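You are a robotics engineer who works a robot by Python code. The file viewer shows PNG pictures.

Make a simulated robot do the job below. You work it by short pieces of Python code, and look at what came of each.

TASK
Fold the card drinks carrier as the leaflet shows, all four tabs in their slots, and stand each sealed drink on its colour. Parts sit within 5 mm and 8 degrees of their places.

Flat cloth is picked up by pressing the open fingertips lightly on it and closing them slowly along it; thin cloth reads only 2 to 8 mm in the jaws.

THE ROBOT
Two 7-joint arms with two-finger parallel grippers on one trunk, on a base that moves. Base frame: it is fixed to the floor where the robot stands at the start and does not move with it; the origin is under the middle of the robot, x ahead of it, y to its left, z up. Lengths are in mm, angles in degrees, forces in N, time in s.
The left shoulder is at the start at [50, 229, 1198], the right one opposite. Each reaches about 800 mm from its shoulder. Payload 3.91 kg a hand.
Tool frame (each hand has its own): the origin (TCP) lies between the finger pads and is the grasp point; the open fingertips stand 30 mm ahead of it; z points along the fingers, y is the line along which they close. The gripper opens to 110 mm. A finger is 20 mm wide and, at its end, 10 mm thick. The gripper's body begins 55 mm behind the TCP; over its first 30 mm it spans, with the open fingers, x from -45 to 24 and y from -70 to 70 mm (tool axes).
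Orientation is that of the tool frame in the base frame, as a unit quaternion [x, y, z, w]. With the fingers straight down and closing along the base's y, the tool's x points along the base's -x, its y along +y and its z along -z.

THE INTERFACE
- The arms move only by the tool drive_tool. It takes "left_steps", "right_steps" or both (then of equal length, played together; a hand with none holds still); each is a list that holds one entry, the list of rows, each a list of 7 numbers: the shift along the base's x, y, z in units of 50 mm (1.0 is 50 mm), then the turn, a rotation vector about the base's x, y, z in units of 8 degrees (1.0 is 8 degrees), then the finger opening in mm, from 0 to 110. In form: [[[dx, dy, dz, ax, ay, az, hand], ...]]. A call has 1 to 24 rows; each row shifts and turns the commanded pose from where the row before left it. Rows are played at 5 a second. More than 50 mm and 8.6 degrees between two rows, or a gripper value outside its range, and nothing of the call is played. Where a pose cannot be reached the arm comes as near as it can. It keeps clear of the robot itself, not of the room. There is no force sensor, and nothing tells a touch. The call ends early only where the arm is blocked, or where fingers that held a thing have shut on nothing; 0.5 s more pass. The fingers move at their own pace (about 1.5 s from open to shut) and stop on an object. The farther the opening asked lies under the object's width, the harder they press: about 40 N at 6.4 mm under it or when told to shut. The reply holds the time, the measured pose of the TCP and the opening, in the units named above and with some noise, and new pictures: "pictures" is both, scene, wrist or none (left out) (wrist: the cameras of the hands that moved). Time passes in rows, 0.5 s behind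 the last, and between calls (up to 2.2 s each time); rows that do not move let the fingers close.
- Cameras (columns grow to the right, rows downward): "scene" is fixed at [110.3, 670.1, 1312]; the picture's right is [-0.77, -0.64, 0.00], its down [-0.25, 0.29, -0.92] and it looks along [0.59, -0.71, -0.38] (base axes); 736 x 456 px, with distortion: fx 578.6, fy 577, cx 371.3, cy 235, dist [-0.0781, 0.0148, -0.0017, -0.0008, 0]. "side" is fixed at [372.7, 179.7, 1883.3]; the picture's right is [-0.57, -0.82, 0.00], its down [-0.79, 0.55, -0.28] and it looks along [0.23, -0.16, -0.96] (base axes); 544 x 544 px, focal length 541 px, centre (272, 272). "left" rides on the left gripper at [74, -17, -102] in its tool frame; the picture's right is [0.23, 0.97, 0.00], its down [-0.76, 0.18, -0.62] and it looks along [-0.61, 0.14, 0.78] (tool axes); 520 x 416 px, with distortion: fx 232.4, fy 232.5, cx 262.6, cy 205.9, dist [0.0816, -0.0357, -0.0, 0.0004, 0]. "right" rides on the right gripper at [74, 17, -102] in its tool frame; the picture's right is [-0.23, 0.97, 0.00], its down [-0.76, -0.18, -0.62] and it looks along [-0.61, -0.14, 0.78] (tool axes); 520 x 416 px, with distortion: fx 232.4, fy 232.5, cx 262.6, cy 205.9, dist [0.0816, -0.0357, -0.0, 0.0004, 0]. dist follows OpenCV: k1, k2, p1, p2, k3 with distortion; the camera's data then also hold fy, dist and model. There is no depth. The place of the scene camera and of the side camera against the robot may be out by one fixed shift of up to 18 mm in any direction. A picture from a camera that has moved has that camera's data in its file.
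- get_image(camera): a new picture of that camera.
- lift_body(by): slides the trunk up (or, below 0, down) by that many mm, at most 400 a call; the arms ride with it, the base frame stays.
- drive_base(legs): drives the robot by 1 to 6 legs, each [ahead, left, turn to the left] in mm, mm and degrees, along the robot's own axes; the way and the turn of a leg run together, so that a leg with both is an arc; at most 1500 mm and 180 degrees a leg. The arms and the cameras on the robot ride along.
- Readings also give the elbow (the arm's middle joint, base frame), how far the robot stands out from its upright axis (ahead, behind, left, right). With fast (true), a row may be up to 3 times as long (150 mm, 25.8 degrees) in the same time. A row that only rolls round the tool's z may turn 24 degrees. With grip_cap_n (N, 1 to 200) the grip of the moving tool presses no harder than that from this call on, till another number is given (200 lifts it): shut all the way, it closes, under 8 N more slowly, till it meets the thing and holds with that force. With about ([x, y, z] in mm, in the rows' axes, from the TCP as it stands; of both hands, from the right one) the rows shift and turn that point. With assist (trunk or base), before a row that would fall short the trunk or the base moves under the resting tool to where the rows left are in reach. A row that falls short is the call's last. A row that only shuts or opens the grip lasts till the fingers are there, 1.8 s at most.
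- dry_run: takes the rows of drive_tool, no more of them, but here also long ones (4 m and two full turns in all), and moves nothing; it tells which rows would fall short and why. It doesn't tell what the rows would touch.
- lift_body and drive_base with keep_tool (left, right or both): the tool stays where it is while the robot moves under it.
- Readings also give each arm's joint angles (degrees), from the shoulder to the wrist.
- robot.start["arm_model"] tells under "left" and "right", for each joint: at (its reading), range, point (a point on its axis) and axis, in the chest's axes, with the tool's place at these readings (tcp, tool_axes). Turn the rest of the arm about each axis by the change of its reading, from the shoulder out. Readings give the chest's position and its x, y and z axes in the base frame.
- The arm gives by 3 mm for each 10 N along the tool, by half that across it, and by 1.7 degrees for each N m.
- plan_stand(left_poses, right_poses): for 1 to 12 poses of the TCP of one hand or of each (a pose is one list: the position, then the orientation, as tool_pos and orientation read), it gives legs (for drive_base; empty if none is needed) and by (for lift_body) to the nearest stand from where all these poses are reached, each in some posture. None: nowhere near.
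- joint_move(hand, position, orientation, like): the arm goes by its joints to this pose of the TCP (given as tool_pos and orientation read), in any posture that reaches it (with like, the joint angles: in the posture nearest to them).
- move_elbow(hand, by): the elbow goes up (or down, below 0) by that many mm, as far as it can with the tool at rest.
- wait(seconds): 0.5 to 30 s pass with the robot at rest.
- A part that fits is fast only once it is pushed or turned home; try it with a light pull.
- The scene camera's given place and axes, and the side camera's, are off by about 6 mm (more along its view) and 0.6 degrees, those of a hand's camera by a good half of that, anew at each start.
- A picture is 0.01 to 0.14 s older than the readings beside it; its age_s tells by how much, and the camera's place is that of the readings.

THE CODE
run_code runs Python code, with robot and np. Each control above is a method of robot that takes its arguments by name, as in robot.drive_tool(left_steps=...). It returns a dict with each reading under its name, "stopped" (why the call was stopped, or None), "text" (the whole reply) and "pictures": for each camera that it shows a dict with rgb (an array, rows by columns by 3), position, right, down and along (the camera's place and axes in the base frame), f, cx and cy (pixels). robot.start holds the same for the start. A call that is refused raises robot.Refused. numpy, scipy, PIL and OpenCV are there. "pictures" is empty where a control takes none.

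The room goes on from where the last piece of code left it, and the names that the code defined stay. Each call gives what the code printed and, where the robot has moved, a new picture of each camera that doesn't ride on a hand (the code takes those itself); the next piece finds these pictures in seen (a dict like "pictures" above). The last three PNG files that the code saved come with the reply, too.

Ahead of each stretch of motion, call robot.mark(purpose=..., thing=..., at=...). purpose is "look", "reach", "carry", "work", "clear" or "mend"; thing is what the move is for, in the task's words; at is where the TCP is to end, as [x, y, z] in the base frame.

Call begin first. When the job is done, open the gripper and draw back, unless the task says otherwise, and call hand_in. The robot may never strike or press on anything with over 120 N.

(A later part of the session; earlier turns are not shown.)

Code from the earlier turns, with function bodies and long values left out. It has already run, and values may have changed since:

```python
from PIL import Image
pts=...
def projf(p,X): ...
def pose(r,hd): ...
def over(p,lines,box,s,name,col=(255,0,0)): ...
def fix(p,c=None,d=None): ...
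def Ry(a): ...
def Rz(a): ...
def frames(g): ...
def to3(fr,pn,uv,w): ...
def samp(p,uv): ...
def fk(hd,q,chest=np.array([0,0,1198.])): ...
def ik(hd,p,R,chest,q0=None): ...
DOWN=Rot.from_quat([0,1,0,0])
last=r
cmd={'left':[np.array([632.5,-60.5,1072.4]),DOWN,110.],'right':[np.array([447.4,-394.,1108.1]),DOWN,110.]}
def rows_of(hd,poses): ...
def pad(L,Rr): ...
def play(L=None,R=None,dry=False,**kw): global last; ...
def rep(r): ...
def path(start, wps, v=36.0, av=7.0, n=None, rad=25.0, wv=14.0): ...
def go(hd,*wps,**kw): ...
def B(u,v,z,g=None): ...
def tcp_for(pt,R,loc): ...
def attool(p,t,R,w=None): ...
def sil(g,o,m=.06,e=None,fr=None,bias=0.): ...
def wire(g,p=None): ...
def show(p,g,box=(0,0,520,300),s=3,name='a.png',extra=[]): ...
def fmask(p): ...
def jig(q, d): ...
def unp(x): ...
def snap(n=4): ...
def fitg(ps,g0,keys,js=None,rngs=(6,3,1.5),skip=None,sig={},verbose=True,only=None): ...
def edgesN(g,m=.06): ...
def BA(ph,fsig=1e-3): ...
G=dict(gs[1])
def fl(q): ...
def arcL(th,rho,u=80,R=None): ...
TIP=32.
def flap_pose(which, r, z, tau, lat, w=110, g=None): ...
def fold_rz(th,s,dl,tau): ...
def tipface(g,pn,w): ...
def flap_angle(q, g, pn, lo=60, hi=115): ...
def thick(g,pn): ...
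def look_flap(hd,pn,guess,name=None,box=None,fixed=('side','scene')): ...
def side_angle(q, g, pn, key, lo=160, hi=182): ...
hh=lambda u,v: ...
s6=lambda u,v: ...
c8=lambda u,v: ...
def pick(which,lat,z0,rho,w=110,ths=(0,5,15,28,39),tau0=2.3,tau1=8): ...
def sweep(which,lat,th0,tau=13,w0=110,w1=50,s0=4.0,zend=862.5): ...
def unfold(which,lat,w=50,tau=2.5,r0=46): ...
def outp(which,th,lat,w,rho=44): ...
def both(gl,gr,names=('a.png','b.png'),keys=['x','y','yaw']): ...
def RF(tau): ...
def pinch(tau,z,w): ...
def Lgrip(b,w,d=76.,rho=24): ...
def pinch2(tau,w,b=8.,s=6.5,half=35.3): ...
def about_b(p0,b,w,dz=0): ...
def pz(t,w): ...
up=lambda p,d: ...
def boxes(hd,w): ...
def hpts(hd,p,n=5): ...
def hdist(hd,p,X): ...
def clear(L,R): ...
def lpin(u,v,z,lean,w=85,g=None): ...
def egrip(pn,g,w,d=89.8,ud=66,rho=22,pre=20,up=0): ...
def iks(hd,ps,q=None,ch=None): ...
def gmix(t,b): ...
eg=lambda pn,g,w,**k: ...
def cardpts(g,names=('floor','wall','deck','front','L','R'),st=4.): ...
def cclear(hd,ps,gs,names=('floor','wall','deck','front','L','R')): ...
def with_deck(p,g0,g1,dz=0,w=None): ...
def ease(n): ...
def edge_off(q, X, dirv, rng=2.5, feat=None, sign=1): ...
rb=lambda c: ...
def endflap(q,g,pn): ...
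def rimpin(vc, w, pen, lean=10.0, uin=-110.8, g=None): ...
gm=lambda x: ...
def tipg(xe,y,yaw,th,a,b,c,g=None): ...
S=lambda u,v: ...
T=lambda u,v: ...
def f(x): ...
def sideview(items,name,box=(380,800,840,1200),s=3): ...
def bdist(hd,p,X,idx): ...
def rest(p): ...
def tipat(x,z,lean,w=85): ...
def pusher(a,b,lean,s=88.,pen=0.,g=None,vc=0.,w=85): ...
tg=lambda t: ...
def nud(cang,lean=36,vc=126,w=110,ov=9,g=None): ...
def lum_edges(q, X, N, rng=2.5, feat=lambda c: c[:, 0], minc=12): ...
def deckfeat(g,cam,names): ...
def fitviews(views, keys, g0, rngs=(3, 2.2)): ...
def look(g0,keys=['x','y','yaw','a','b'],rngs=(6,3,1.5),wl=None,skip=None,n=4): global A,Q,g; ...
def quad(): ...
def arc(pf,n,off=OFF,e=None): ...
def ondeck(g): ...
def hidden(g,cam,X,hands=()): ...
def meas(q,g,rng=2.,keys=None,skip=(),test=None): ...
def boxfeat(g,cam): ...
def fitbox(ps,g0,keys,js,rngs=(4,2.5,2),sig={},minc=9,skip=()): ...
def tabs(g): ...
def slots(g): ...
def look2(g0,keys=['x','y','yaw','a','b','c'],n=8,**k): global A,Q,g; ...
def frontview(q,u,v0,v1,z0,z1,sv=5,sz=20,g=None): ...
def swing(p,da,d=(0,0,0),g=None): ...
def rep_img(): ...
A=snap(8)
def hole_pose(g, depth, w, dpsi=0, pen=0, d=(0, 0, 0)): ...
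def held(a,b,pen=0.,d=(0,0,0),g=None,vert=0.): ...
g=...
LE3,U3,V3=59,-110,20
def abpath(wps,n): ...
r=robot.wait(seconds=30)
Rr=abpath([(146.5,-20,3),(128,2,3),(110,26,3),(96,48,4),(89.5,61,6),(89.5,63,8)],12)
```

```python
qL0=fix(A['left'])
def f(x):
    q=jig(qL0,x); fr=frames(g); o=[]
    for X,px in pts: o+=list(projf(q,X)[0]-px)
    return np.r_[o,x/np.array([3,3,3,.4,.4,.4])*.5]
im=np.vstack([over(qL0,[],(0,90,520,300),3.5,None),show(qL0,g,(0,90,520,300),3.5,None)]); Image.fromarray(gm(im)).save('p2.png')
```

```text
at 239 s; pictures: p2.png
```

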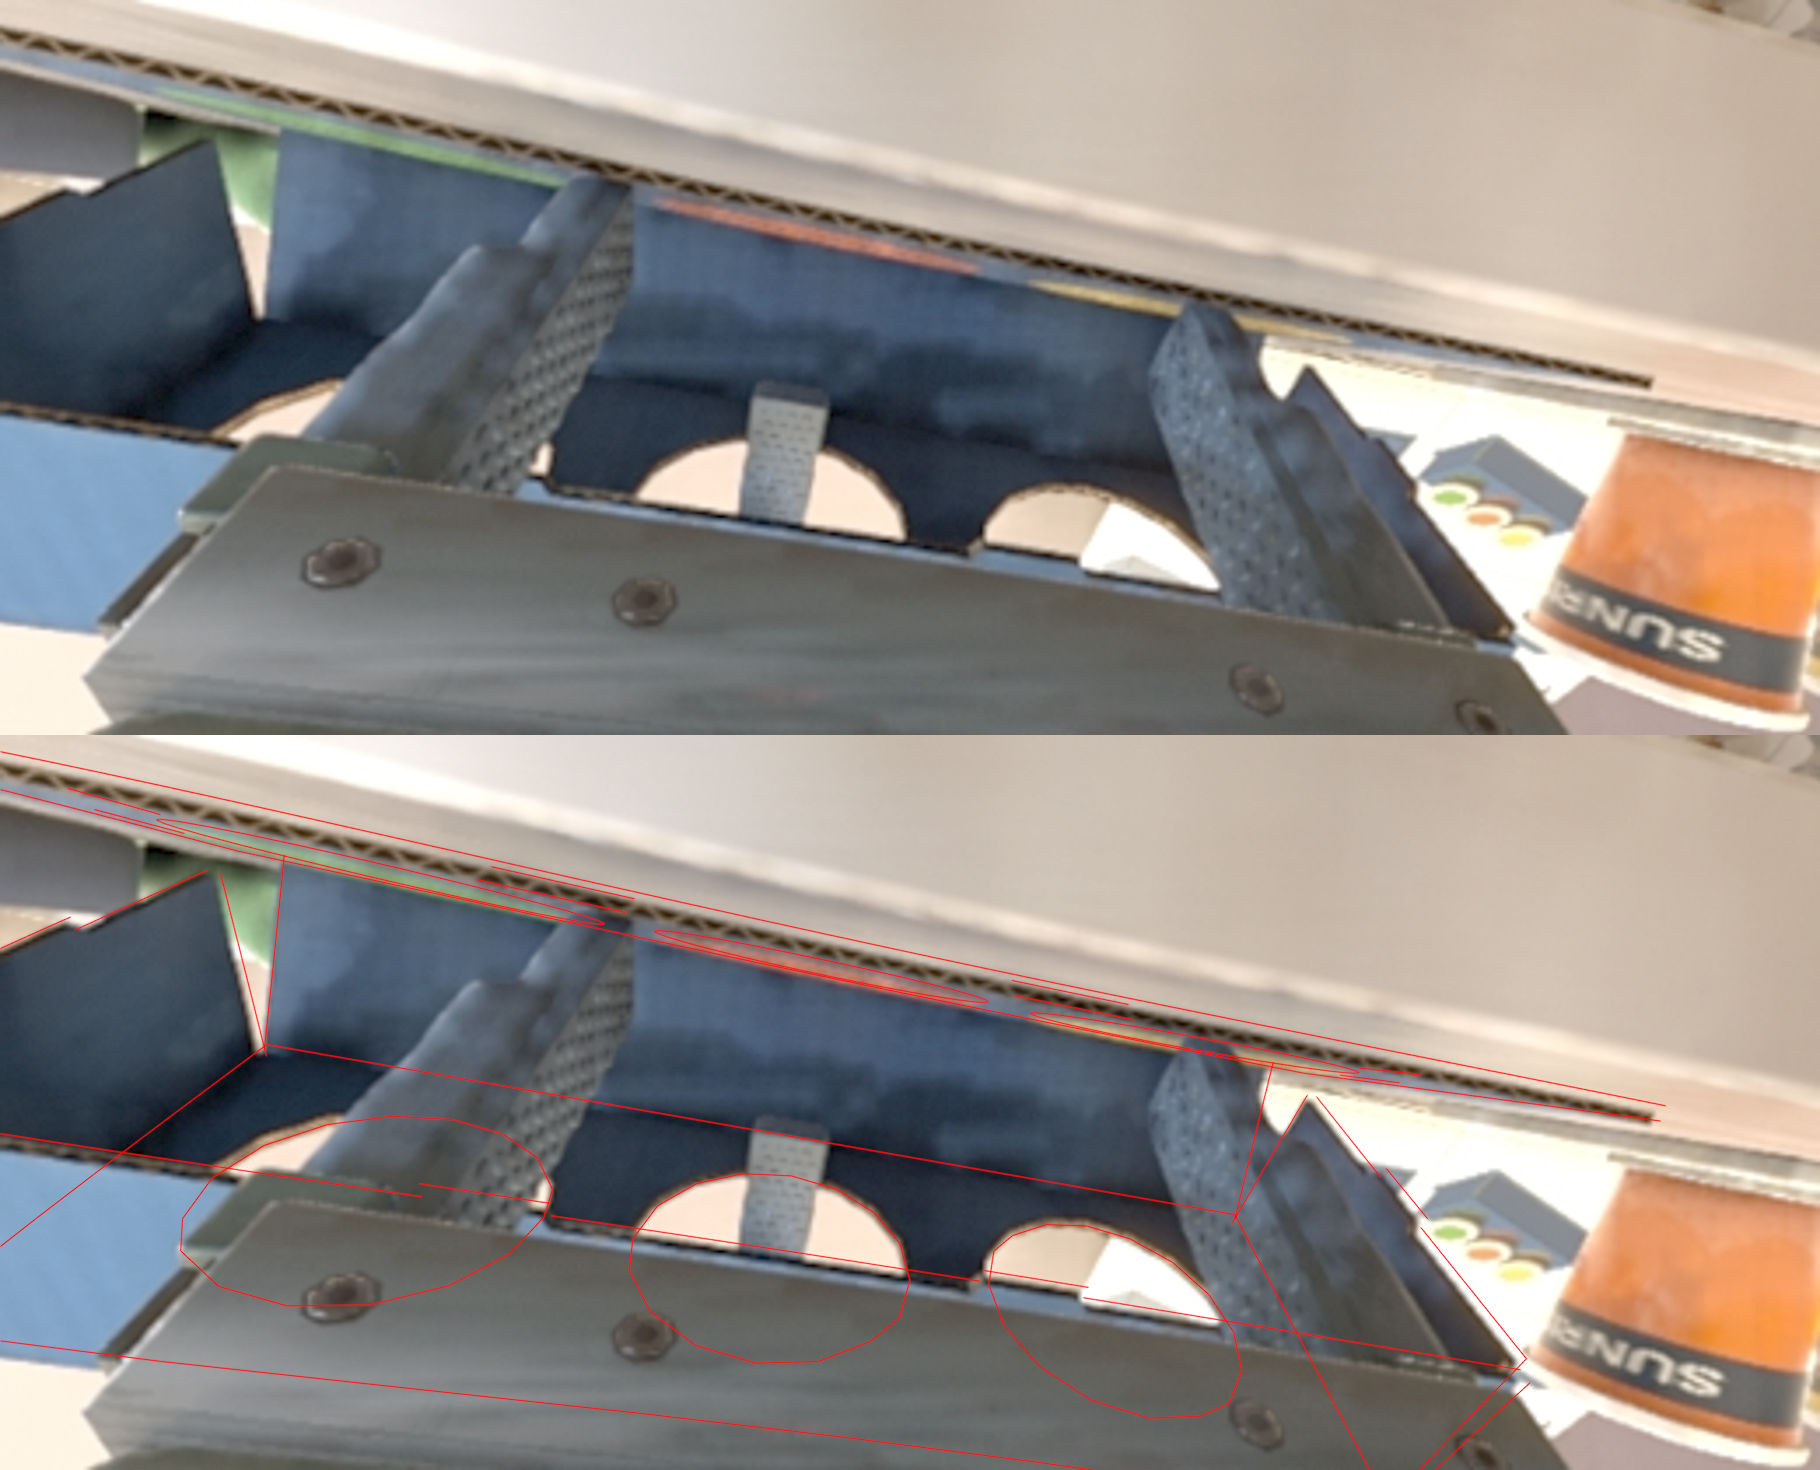

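```python
Ll=[lpin(u,V3,z,le,100) for u,z,le in((U3,858,59),(U3-2,863,59),(-124,864,58),(-138,864,56),(-146,864,54),(-148,864,53))]
Rr=[held(a,ps-a,8) for a,ps in((89.5,152.5),(89,152.7),(88,154),(87,157),(86.3,161),(85.8,165),(85.6,169),(85.6,171.5),(85.6,172.8))]
clear(Ll,Rr)
robot.mark(purpose='work',thing='deck of the drinks carrier',at=Rr[-1][0].tolist())
play(Ll,Rr)
_hidden=hidden
look2(dict(G,x=603,y=-254,a=88.3,b=85.8,c=88.2),['x','y','yaw','a','b','c'],n=3,skip=('slot','R_tab','L_tab'),rngs=(4,3,2)); quad()
```

```text
hands [54, 51, 55, 58, 58, 55, 52, 50, 50]
lowest [839, 844, 848, 853, 858, 861, 861, 861, 861]
left cmd [ 435.01 -232.31  891.24] err [-1.51  0.91 -0.64] fk err [0.7  0.27 3.52] rot [ 0.05 -0.39 -0.19] w 99.5 q [  87.    -8.4 -132.8  127.3 -150.   105.2  -31.1]
right cmd [ 554.74 -254.08  923.72] err [-2.84  1.38  6.68] fk err [-1.48  1.    8.76] rot [-0.12 -0.54 -0.16] w 53.5 q [ 105.6    8.  -124.2   90.9  -65.6   61.   -19.1]
t 242.4 chest [126.7, -240.7, 1194.3] [-414.0, 89.0]
left cam rep - cmd [-1.22 -0.18 -2.03]
right cam rep - cmd [-3.01 -0.58  6.85]
{'x': (606.07, 0.51), 'y': (-252.17, 0.17), 'yaw': (-0.46, 0.07), 'a': (91.24, 0.58), 'b': (84.29, 0.62), 'c': (86.38, 0.31)} [-11.37  -0.6   -1.42  -0.11  -0.6    0.2    1.69   0.28  -1.82   0.11  -0.     0.81]
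si:fl_near 3 -0.12 | si:fl_L 11 -0.11 | si:wall_L 2 -0.01 | si:front_tipL 3 0.39 | si:fl_R 1 -0.85 | si:front_R 8 -0.16 | si:front_tipR 12 -0.27 | si:front_tabR 4 -0.54 | si:front_tipM 6 -0.69 | si:disc-1 1 0.71 | si:hole0 6 0.25 | si:hole1 9 -0.04 | si:disc1 1 -1.59 | si:back 8 0.47 | sc:fl_L 11 0.01 | sc:wall_L 4 0.79 | sc:front_L 2 0.61 | sc:front_tipL 12 0.73 | sc:front_tabL 4 0.07 | sc:front_R 6 0.06 | sc:front_tipR 12 1.19 | sc:front_tabR 4 0.27 | sc:front_tipM 10 1.04 | sc:hole-1 1 -0.00 | sc:hole0 1 -0.21 | sc:disc0 4 -0.19 | sc:back 22 -0.31 | le:fl_near 23 -0.01 | le:fl_L 6 -0.08 | le:front_tipL 2 -0.07 | le:front_tabL 2 -0.07 | le:fl_R 6 -0.07 | le:front_tipR 4 -0.03 | le:front_tipM 8 -0.14 | le:disc-1 9 -0.02 | le:disc0 19 -0.14 | le:disc1 5 -0.25 | ri:front_tipL 1 0.03 | ri:disc-1 1 0.77 | ri:hole0 7 0.01 | ri:disc0 3 -0.01 | ri:hole1 3 -0.05 | ri:back 6 0.17
front tab: behind slot by -9.26, above floor 6.15; end tab: behind by -5.49, above floor 1.75, v -149.62
at 245 s; pictures: scene, side, p2.png
```

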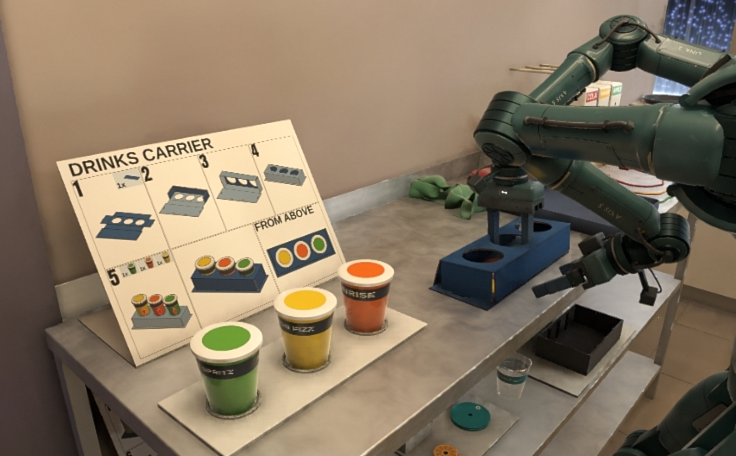

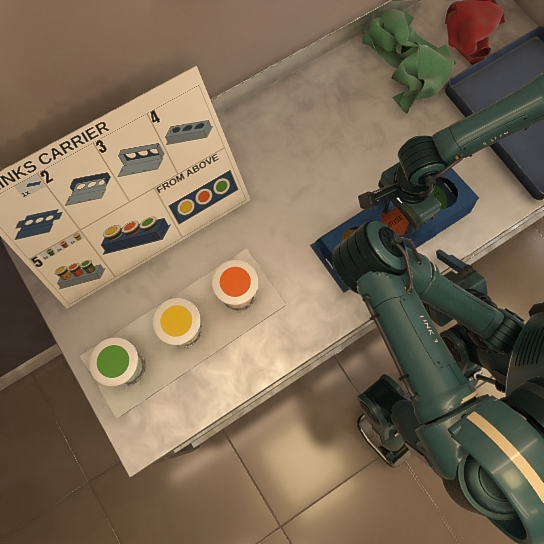

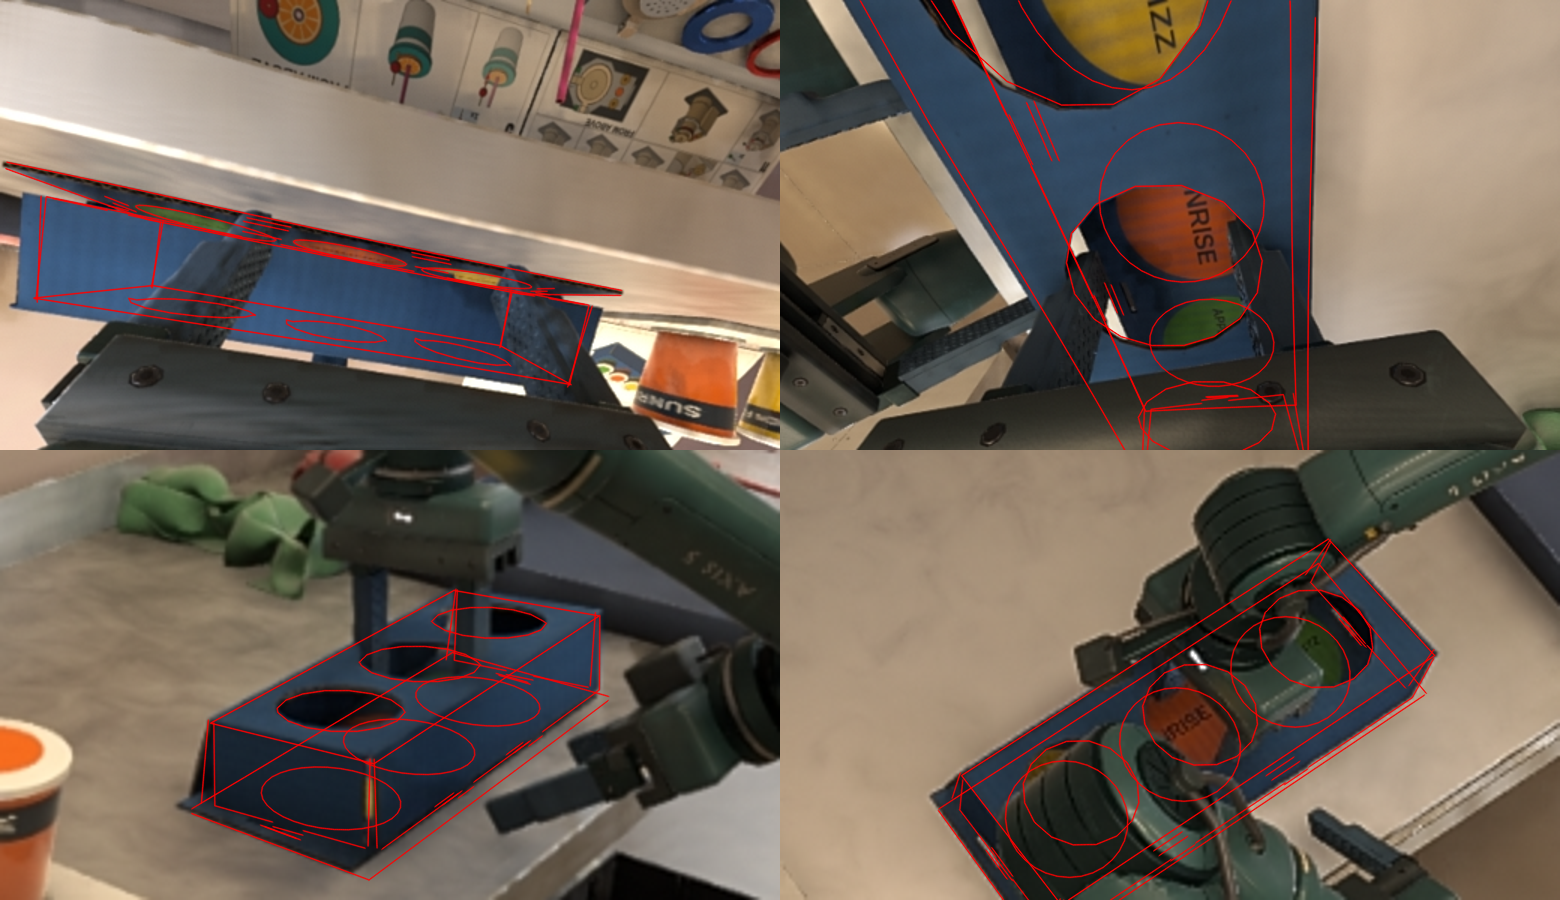

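```python
g,Q=fitbox([A[k] for k in('side','scene','left','right')],dict(g,x=615,y=-252.3,a=100.5,b=73,c=88.2),['x','y','yaw','a','b','c'],[1.5,1.5,1.5,.2,.2,.2],rngs=(3,2,1.8),skip=('slot','R_tab','L_tab'),sig=dict(c=.5)); quad()
print('corner',to3(frames(g),'L',[3.8,52.2],0)[0][2]-861)
```

```text
{'x': (615.47, 0.14), 'y': (-252.82, 0.13), 'yaw': (-0.79, 0.05), 'a': (101.17, 0.18), 'b': (73.37, 0.21), 'c': (88.24, 0.23)} [-0.49 -0.45 -1.88 -0.1  -0.79  0.13  1.46  0.07 -2.7  -0.57 -0.14 -0.03]
si:fl_near 1 -0.36 | si:fl_L 12 -0.01 | si:wall_L 7 -0.28 | si:front_tipL 3 0.82 | si:front_R 8 -0.30 | si:front_tipR 12 0.02 | si:front_tabR 4 -0.09 | si:front_tipM 7 -0.35 | si:disc-1 3 0.24 | si:hole0 4 -0.15 | si:hole1 7 0.23 | si:disc1 2 -0.11 | si:back 8 0.25 | sc:fl_near 30 -0.08 | sc:fl_L 12 0.04 | sc:wall_L 8 -0.49 | sc:front_tipL 10 1.28 | sc:front_tabL 4 0.83 | sc:wall_R 4 0.03 | sc:front_R 6 0.01 | sc:front_tipR 10 1.34 | sc:front_tabR 4 0.79 | sc:front_tipM 10 1.33 | sc:hole-1 1 0.07 | sc:disc-1 2 0.70 | sc:hole0 1 -0.27 | sc:disc0 8 0.25 | sc:back 21 -0.02 | le:fl_near 24 -0.00 | le:fl_L 6 -0.14 | le:front_L 1 -0.03 | le:front_tipL 3 -0.04 | le:front_tabL 3 -0.24 | le:fl_R 6 -0.28 | le:front_R 5 0.01 | le:front_tipR 3 0.07 | le:front_tipM 8 -0.04 | le:disc-1 7 0.19 | le:disc0 17 -0.03 | le:disc1 6 -0.22 | ri:fl_near 2 -0.58 | ri:disc-1 5 0.00 | ri:hole0 8 -0.09 | ri:disc0 11 0.06 | ri:hole1 4 -0.60 | ri:disc1 4 -0.57 | ri:back 6 0.06
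front tab: behind slot by -17.60, above floor 6.86; end tab: behind by -15.63, above floor 1.74, v -149.62
corner -0.11972488422077276
at 245 s; pictures: p2.png
```

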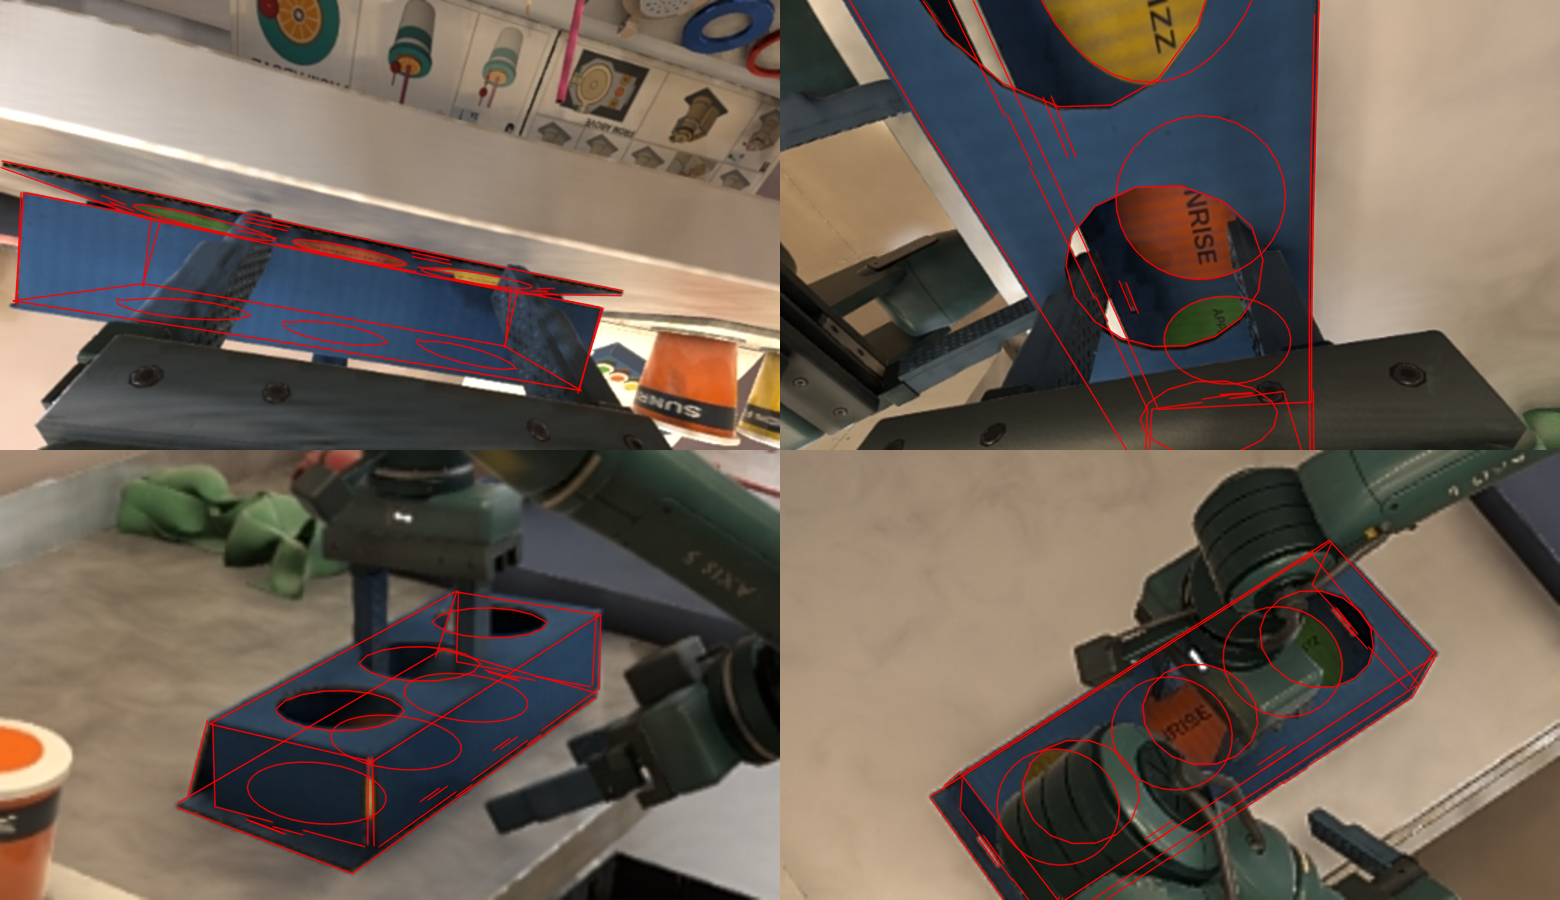

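```python
Gs=dict(g); Gr=dict(G)   # Gs: as it lies; Gr: frame in which the right hand's rows were made
def lback(u,v,z,lean,w,g=None):
    g=g or Gs; R=Rz(g['yaw'])*Ry(-lean)*DOWN; return (tcp_for(B(u,v,z,g),R,[10,0,TIP]),R,w)
l0=tuple(cmd['left']); VB=163
L3=path(l0,[lback(-155,110,874,34,60),lback(-145,208,882,14,40),lback(-60,208,878,2,40),lback(16,208,870,-10,40),lback(14,VB,865,-10,40),lback(4,VB,864.5,-10,40)],n=20,rad=22)
clear(L3,None); cclear('left',L3,Gs); play(L3,None,dry=True)
CUP={'orange':np.array([613.9,83.2]),'yellow':np.array([613.8,207.1]),'green':np.array([616.,332.9])}
def cuppts(c,z0=867.):
    t=np.linspace(0,2*np.pi,40); return np.concatenate([np.c_[c[0]+r*np.cos(t),c[1]+r*np.sin(t),np.full(40,z0+z)] for r,z in((30,0),(33,30),(36,55),(42,84),(42,91),(20,91))])
print([int(hdist('left',p,cuppts(CUP['orange'])).min()) for p in L3]); print([int(hpts('left',p)[:,2].min()) for p in L3])
clear([lback(-22,VB,864.5,-10,40)],[held(85.6,87,4,g=Gr),held(92,88,4,g=Gr)])
r=np.array(rows_of('left',L3)); print(np.round(np.linalg.norm(r[:,:3],axis=1)*50),np.round(np.linalg.norm(r[:,3:6],axis=1)*8,1))
```

```text
hands [45, 42, 40, 52, 72, 79, 87, 89, 97, 81, 60, 50, 48, 48, 48, 50, 42, 22, 11, 9]
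lowest [867, 879, 893, 908, 922, 936, 949, 956, 961, 963, 963, 964, 964, 962, 957, 952, 948, 946, 944, 944]
left to card [25, 23, 20, 18, 16, 13, 10, 7, 19, 20, 21, 21, 21, 21, 19, 18, 16, 14, 10, 3]
DRY every row is in reach
[255, 242, 226, 209, 193, 173, 151, 129, 109, 87, 66, 48, 34, 29, 29, 29, 42, 63, 75, 74]
[864, 866, 868, 871, 873, 875, 877, 879, 880, 881, 880, 879, 877, 875, 872, 868, 865, 862, 861, 861]
hands [3, 6]
lowest [944, 944]
[ 9. 18. 23. 23. 23. 23. 23. 23. 21. 19. 24. 24. 24. 24. 24. 23. 17. 22. 13.  7.] [1.8 3.7 4.6 4.6 4.6 4.6 4.6 4.6 4.6 3.5 3.1 3.1 3.1 3.4 3.4 3.4 2.2 0.  0.  0. ]
at 247 s; pictures: scene, side
```

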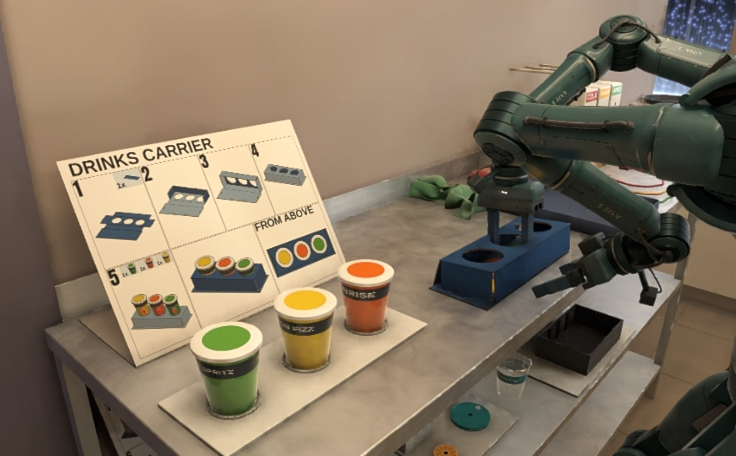

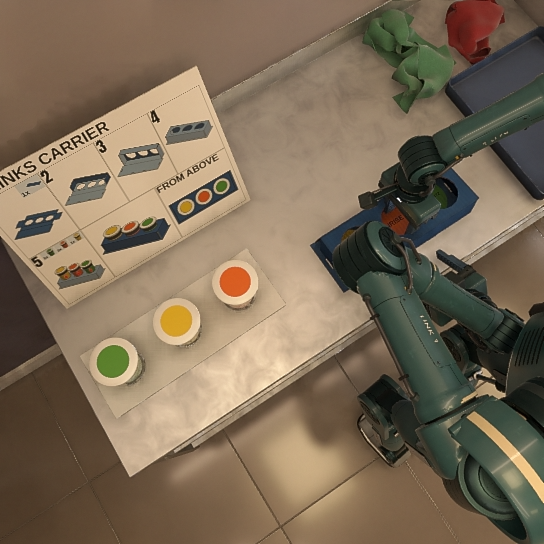

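```python
VB,WB,LB=178,66,-16
L3=path(l0,[lback(-157,110,874,34,60),lback(-150,210,882,14,40),lback(-60,208,878,2,40),lback(14,208,870,-12,40),lback(13,VB,865,LB,WB),lback(3,VB,866,LB,WB)],n=20,rad=22)
L3=[(p[0]+[0,0,max(0,860.5-hpts('left',p)[750:,2].min())],p[1],p[2]) for p in L3]
L4=[lback(u,VB,866.2,LB,WB) for u in(-2,-8,-13,-17,-19)]
R4=[held(85.6,85.6,pen,g=Gr) for pen in(6,4.5,4.5,4.5,4.5)]
clear(L3,None); clear(L4,R4); cclear('left',L3,Gs); print([int(hdist('left',p,cuppts(CUP['orange'])).min()) for p in L3]); print([round(hpts('left',p)[750:,2].min(),1) for p in L3[-4:]+L4]); r=play(L3+L4,None,dry=True)
hc=min([hdist('left',l,hpts('right',q)).min() for l,q in zip(L4,R4)]+[hdist('right',q,hpts('left',l)).min() for l,q in zip(L4,R4)])
if 'every row' in r['text'] and hc>14:
    robot.mark(purpose='mend',thing='back wall of the drinks carrier',at=L4[-1][0].tolist())
    play(L3[:19]+L4,[tuple(cmd['right'])]*19+R4)
    look2(dict(Gs,x=598.5,a=83,b=89.5,yaw=0),['x','y','yaw','a','b','c'],n=3,skip=('slot','R_tab','L_tab'),rngs=(5,3,2),sig=dict(c=.5)); quad()
```

```text
hands [45, 42, 41, 51, 71, 80, 90, 91, 99, 90, 69, 55, 48, 48, 48, 48, 50, 40, 33, 28]
lowest [867, 878, 892, 907, 921, 934, 947, 955, 960, 963, 963, 964, 964, 963, 959, 954, 949, 942, 938, 938]
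hands [23, 21, 21, 20, 20]
lowest [938, 938, 938, 938, 938]
left to card [25, 24, 22, 20, 18, 16, 14, 12, 21, 23, 22, 21, 21, 21, 20, 18, 18, 13, 9, 3]
[255, 243, 227, 211, 196, 177, 156, 135, 116, 95, 74, 55, 40, 30, 29, 29, 32, 50, 62, 61]
[np.float64(866.5), np.float64(862.1), np.float64(860.5), np.float64(860.5), np.float64(860.7), np.float64(860.7), np.float64(860.7), np.float64(860.7), np.float64(860.7)]
DRY every row is in reach
left cmd [617.35 -74.83 894.2 ] err [5.75 0.43 3.3 ] fk err [6.   0.32 7.23] rot [-0.49 -0.82  0.62] w 66.3 q [  91.7   26.9 -114.9   74.6  -70.3   77.8 -137.9]
right cmd [ 555.54 -254.09  928.63] err [-4.84  0.89  2.37] fk err [-5.13  0.13  6.7 ] rot [ 0.27 -0.27  1.92] w 53.5 q [ 105.     8.5 -123.2   90.2  -64.1   62.9  -22.6]
t 254.5 chest [128.6, -240.5, 1194.3] [-414.0, 89.0]
left cam rep - cmd [3.8  0.84 2.85]
right cam rep - cmd [-7.07 -0.94  3.6 ]
{'x': (597.54, 1.75), 'y': (-252.0, 0.14), 'yaw': (1.3, 0.04), 'a': (85.23, 1.96), 'b': (87.65, 1.95), 'c': (88.86, 0.26)} [-2.3   0.06 -3.47 -0.04 -0.04  0.    0.58 -0.43 -0.98 -0.56 -0.03 -0.04]
si:fl_L 11 -0.06 | si:wall_L 1 1.81 | si:front_L 2 0.28 | si:front_tipL 12 -0.04 | si:front_tabL 4 0.05 | si:front_R 8 -0.09 | si:front_tipR 12 0.01 | si:front_tabR 4 -0.02 | si:front_tipM 10 0.02 | si:hole0 9 -0.20 | si:disc0 2 -0.37 | si:hole1 13 -0.00 | si:disc1 4 0.18 | si:back 2 0.08 | sc:fl_L 11 0.07 | sc:wall_L 6 0.67 | sc:fl_R 1 -0.32 | sc:front_R 5 0.08 | sc:front_tipR 3 0.03 | sc:hole-1 2 -0.06 | sc:hole0 1 -0.34 | sc:back 21 -0.11 | le:fl_L 7 0.02 | le:hole1 2 0.14 | le:disc1 1 0.02 | ri:front_tipL 1 0.64 | ri:disc-1 1 -0.52 | ri:hole0 11 0.06 | ri:disc0 2 -0.83 | ri:hole1 6 -0.88 | ri:back 6 0.00
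front tab: behind slot by -3.72, above floor 10.88; end tab: behind by -2.32, above floor 4.27, v -149.62
at 257 s; pictures: scene, side, p2.png
```

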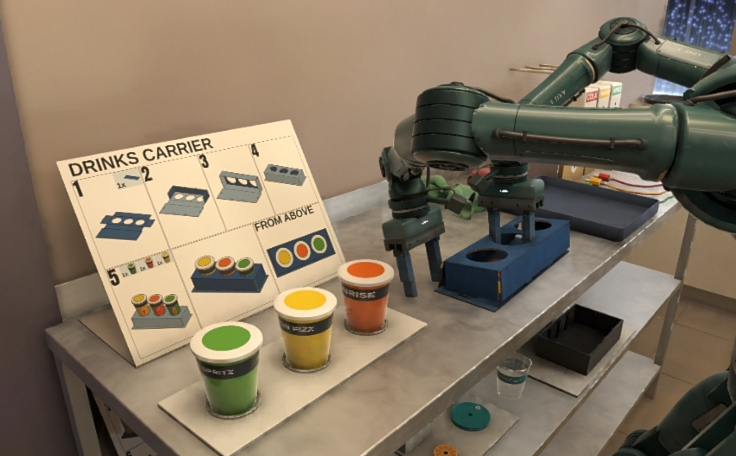

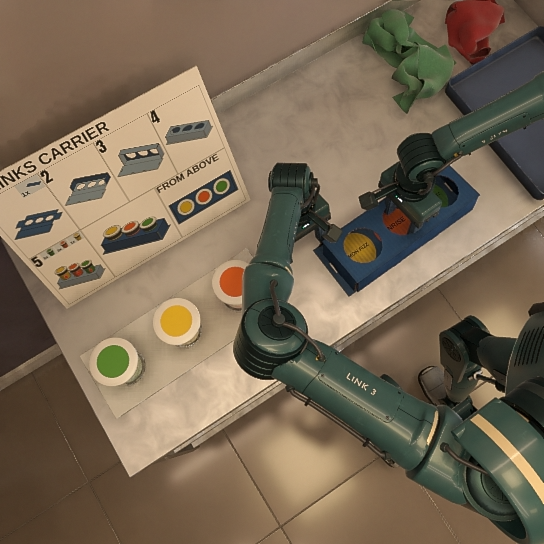

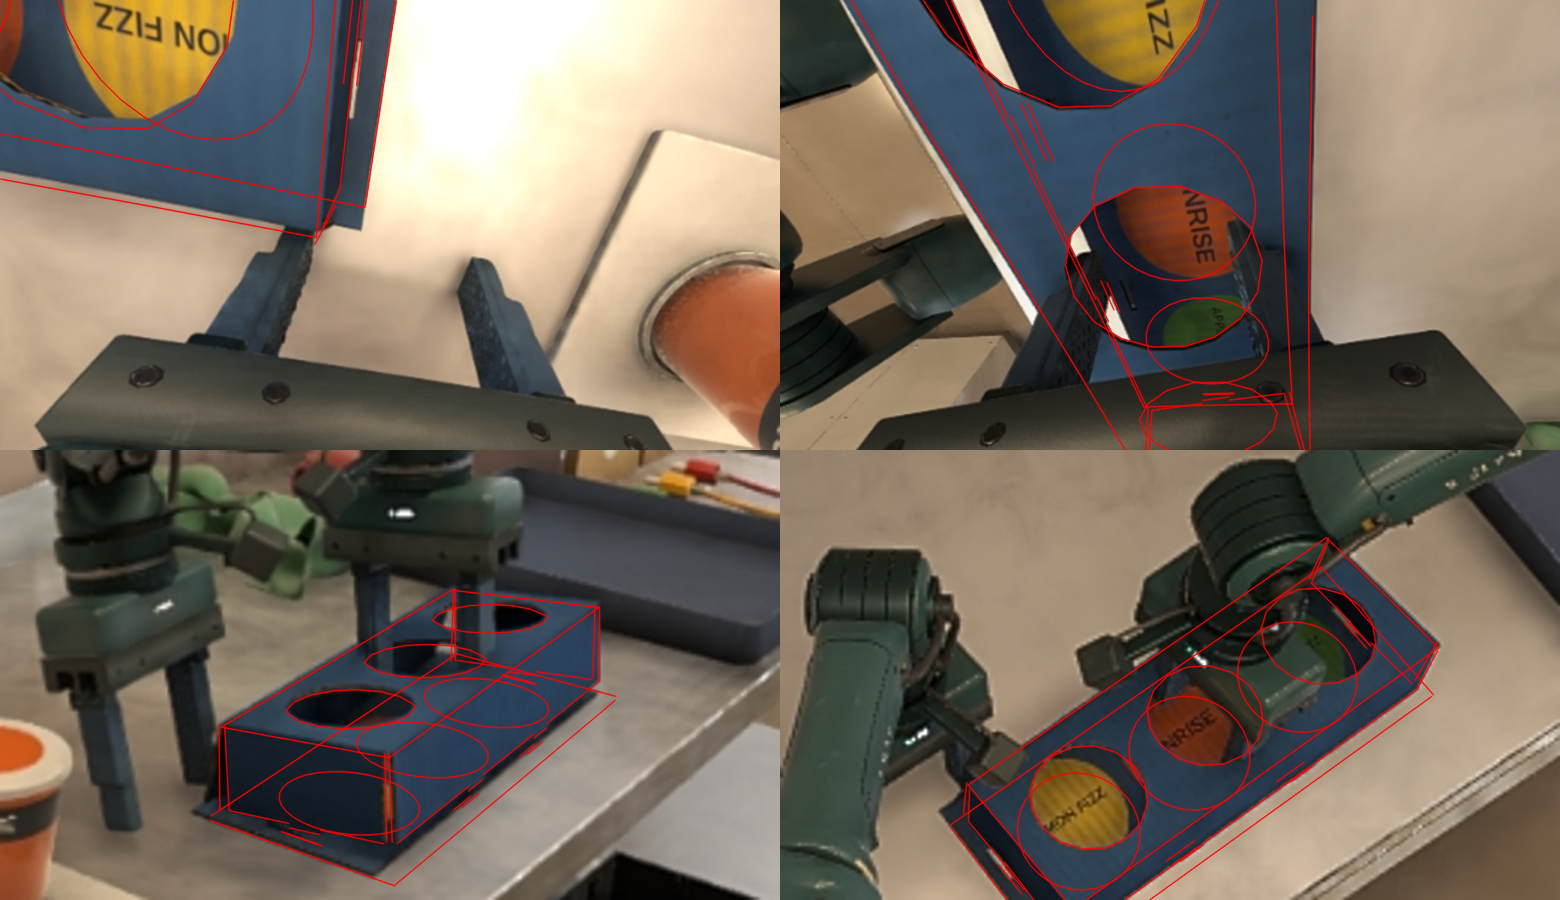

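```python
g,Q=fitbox([A[k] for k in('side','scene','left','right')],dict(g,x=607.5,y=-251.8,a=96,b=77,c=88.4),['x','y','yaw','a','b','c'],[1.5,1.5,1.5,.2,.2,.2],rngs=(5,3,1.8),skip=('slot','R_tab','L_tab'),sig=dict(c=.5)); quad()
print('corner',to3(frames(g),'L',[3.8,52.2],0)[0][2]-861)
t,R=pose(last,'left'); o,Rf=frames(g)['floor']; print('left tip in floor frame',Rf.inv().apply(t+R.apply([10,-38,TIP])-o))
```

```text
{'x': (610.22, 0.11), 'y': (-251.72, 0.12), 'yaw': (1.33, 0.04), 'a': (98.49, 0.16), 'b': (74.02, 0.21), 'c': (88.84, 0.19)} [ 0.05  0.48  0.7  -0.44 -1.57  0.08  0.7  -0.15 -0.87 -0.8  -0.25  0.  ]
si:fl_near 1 0.01 | si:fl_L 12 -0.09 | si:wall_L 4 -0.46 | si:front_tipL 12 -0.06 | si:front_tabL 4 0.06 | si:front_R 8 -0.08 | si:front_tipR 12 0.05 | si:front_tabR 4 -0.01 | si:front_tipM 10 -0.03 | si:disc-1 3 0.12 | si:hole0 9 -0.38 | si:hole1 12 -0.16 | si:disc1 9 -0.03 | si:back 2 -0.01 | sc:fl_near 30 -0.10 | sc:fl_L 12 0.04 | sc:wall_L 5 -0.90 | sc:wall_R 3 -0.08 | sc:front_R 5 0.10 | sc:front_tipR 3 0.12 | sc:hole-1 2 -0.09 | sc:disc-1 3 0.21 | sc:hole0 1 -0.36 | sc:disc0 7 0.25 | sc:back 21 -0.04 | le:fl_L 8 0.01 | le:wall_L 5 -0.07 | le:disc0 2 -0.07 | le:hole1 9 -0.05 | le:disc1 3 -0.04 | le:back 7 -0.01 | ri:fl_near 3 -0.62 | ri:front_tipL 1 1.21 | ri:disc-1 4 -0.10 | ri:hole0 16 -0.07 | ri:disc0 10 0.03 | ri:hole1 6 0.04 | ri:disc1 4 -0.44 | ri:back 6 0.02
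front tab: behind slot by -16.42, above floor 11.20; end tab: behind by -15.03, above floor 4.25, v -149.62
corner 0.6539154074404223
left tip in floor frame [ -2.03 139.22  10.05]
at 257 s; pictures: p2.png
```

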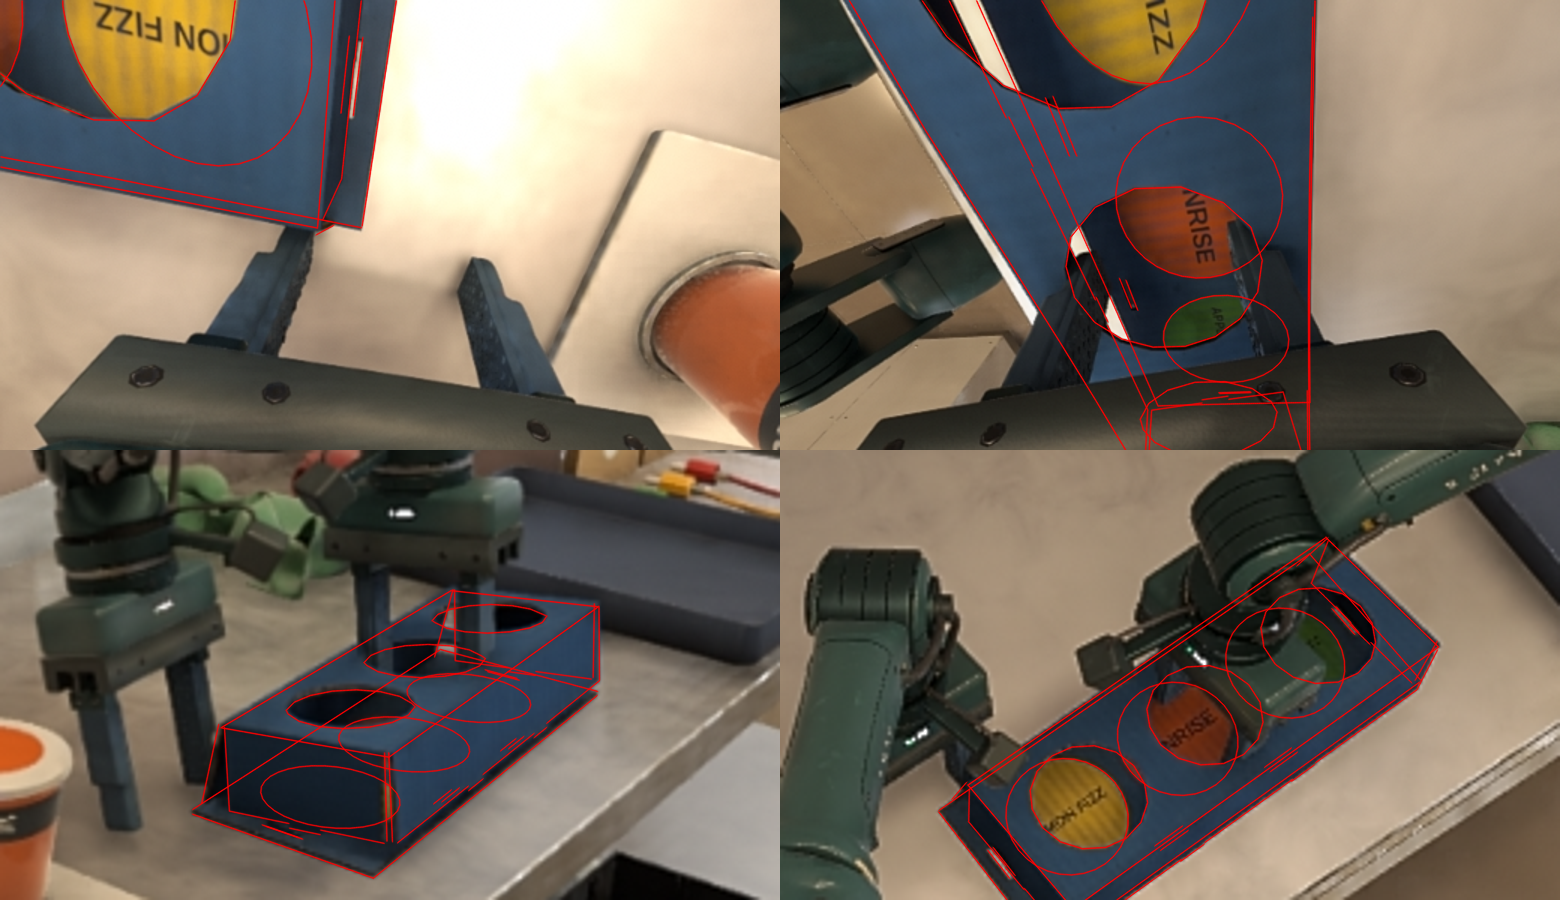

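```python
L4=[lback(u,VB,z,LB,WB) for u,z in((-22,865.5),(-26,865),(-30,865),(-33,865))]
clear(L4,None)
robot.mark(purpose='mend',thing='back wall of the drinks carrier',at=L4[-1][0].tolist())
play(L4,None)
gprev=dict(g)
def scan(g0,avals):
    # keep the deck where it is, try wall angles; score by the floor's front edge in the scene picture
    q=fix(A['scene']); best=[]
    xb=frames(g0)['deck'][0][0]
    for a in avals:
        gg=dict(g0,a=a,b=g0['a']+g0['b']-a,x=xb-54*np.cos(np.radians(a))); X=sil(gg,q['position'])['fl_near']
        best.append(np.median(samp(q,projf(q,X-[2,0,0]))[:,0]-samp(q,projf(q,X+[2,0,0]))[:,0]))
    a=avals[int(np.argmax(best))]; return dict(g0,a=a,b=g0['a']+g0['b']-a,x=xb-54*np.cos(np.radians(a)))
A=snap(3)
for hd in cmd: A[hd]=attool(A[hd],*pose(last,hd),cmd[hd][2])
g0=scan(gprev,np.arange(76,100,.5)); print(g0['a'])
g,Q=fitbox([A[k] for k in('side','scene','left','right')],g0,['x','y','yaw','a','b','c'],[1.5,1.5,1.5,.2,.2,.2],rngs=(5,3,1.8),skip=('slot','R_tab','L_tab'),sig=dict(c=.5)); quad()
```

```text
hands [20, 20, 18, 18]
lowest [938, 937, 937, 937]
left cmd [603.35 -74.64 893.  ] err [ 4.85 -0.66  2.1 ] fk err [ 4.53 -0.54  6.32] rot [-0.51 -0.82  0.51] w 66.6 q [  92.1   28.7 -115.3   79.3  -71.3   76.6 -135.3]
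right cmd [ 555.54 -254.09  928.63] err [-4.54  0.39  3.17] fk err [-4.86  1.18  6.76] rot [ 0.23 -0.03  2.41] w 53.5 q [ 104.9    8.3 -123.1   89.9  -64.    63.1  -23.2]
t 258.4 chest [128.8, -240.3, 1194.2] [-414.0, 89.0]
left cam rep - cmd [4.09 0.15 0.95]
right cam rep - cmd [-6.47  1.46  4.06]
81.5
{'x': (593.76, 0.09), 'y': (-250.93, 0.13), 'yaw': (2.0, 0.04), 'a': (80.8, 0.19), 'b': (91.73, 0.2), 'c': (88.71, 0.21)} [-0.33 -0.02  0.35 -0.1  -0.89  0.05  0.59  1.06 -1.42 -0.27 -0.71  0.02]
si:fl_near 30 0.09 | si:fl_L 12 -0.06 | si:wall_L 7 0.00 | si:front_tipL 4 0.07 | si:front_tabL 4 -0.02 | si:fl_R 1 -0.05 | si:front_R 7 -0.22 | si:front_tabR 4 0.04 | si:front_tipM 3 0.09 | si:hole-1 1 1.36 | si:disc-1 2 0.12 | si:hole0 8 -0.28 | si:disc0 5 -0.07 | si:hole1 10 -0.19 | si:disc1 6 0.14 | si:back 2 0.15 | sc:fl_near 30 -0.21 | sc:fl_L 12 -0.36 | sc:wall_L 1 -0.58 | sc:fl_R 2 0.50 | sc:front_R 4 0.01 | sc:front_tipR 2 0.02 | sc:back 18 -0.01 | le:fl_L 7 -0.10 | le:wall_L 5 0.71 | le:disc0 2 0.09 | le:hole1 8 -0.16 | le:disc1 7 0.13 | le:back 5 0.06 | ri:front_tipL 1 1.31 | ri:disc-1 1 -0.09 | ri:hole0 14 -0.08 | ri:disc0 10 0.08 | ri:hole1 5 0.02 | ri:disc1 5 -0.07 | ri:back 6 -0.02
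front tab: behind slot by -0.02, above floor 11.07; end tab: behind by 1.52, above floor 4.12, v -149.62
at 261 s; pictures: scene, side, p2.png
```

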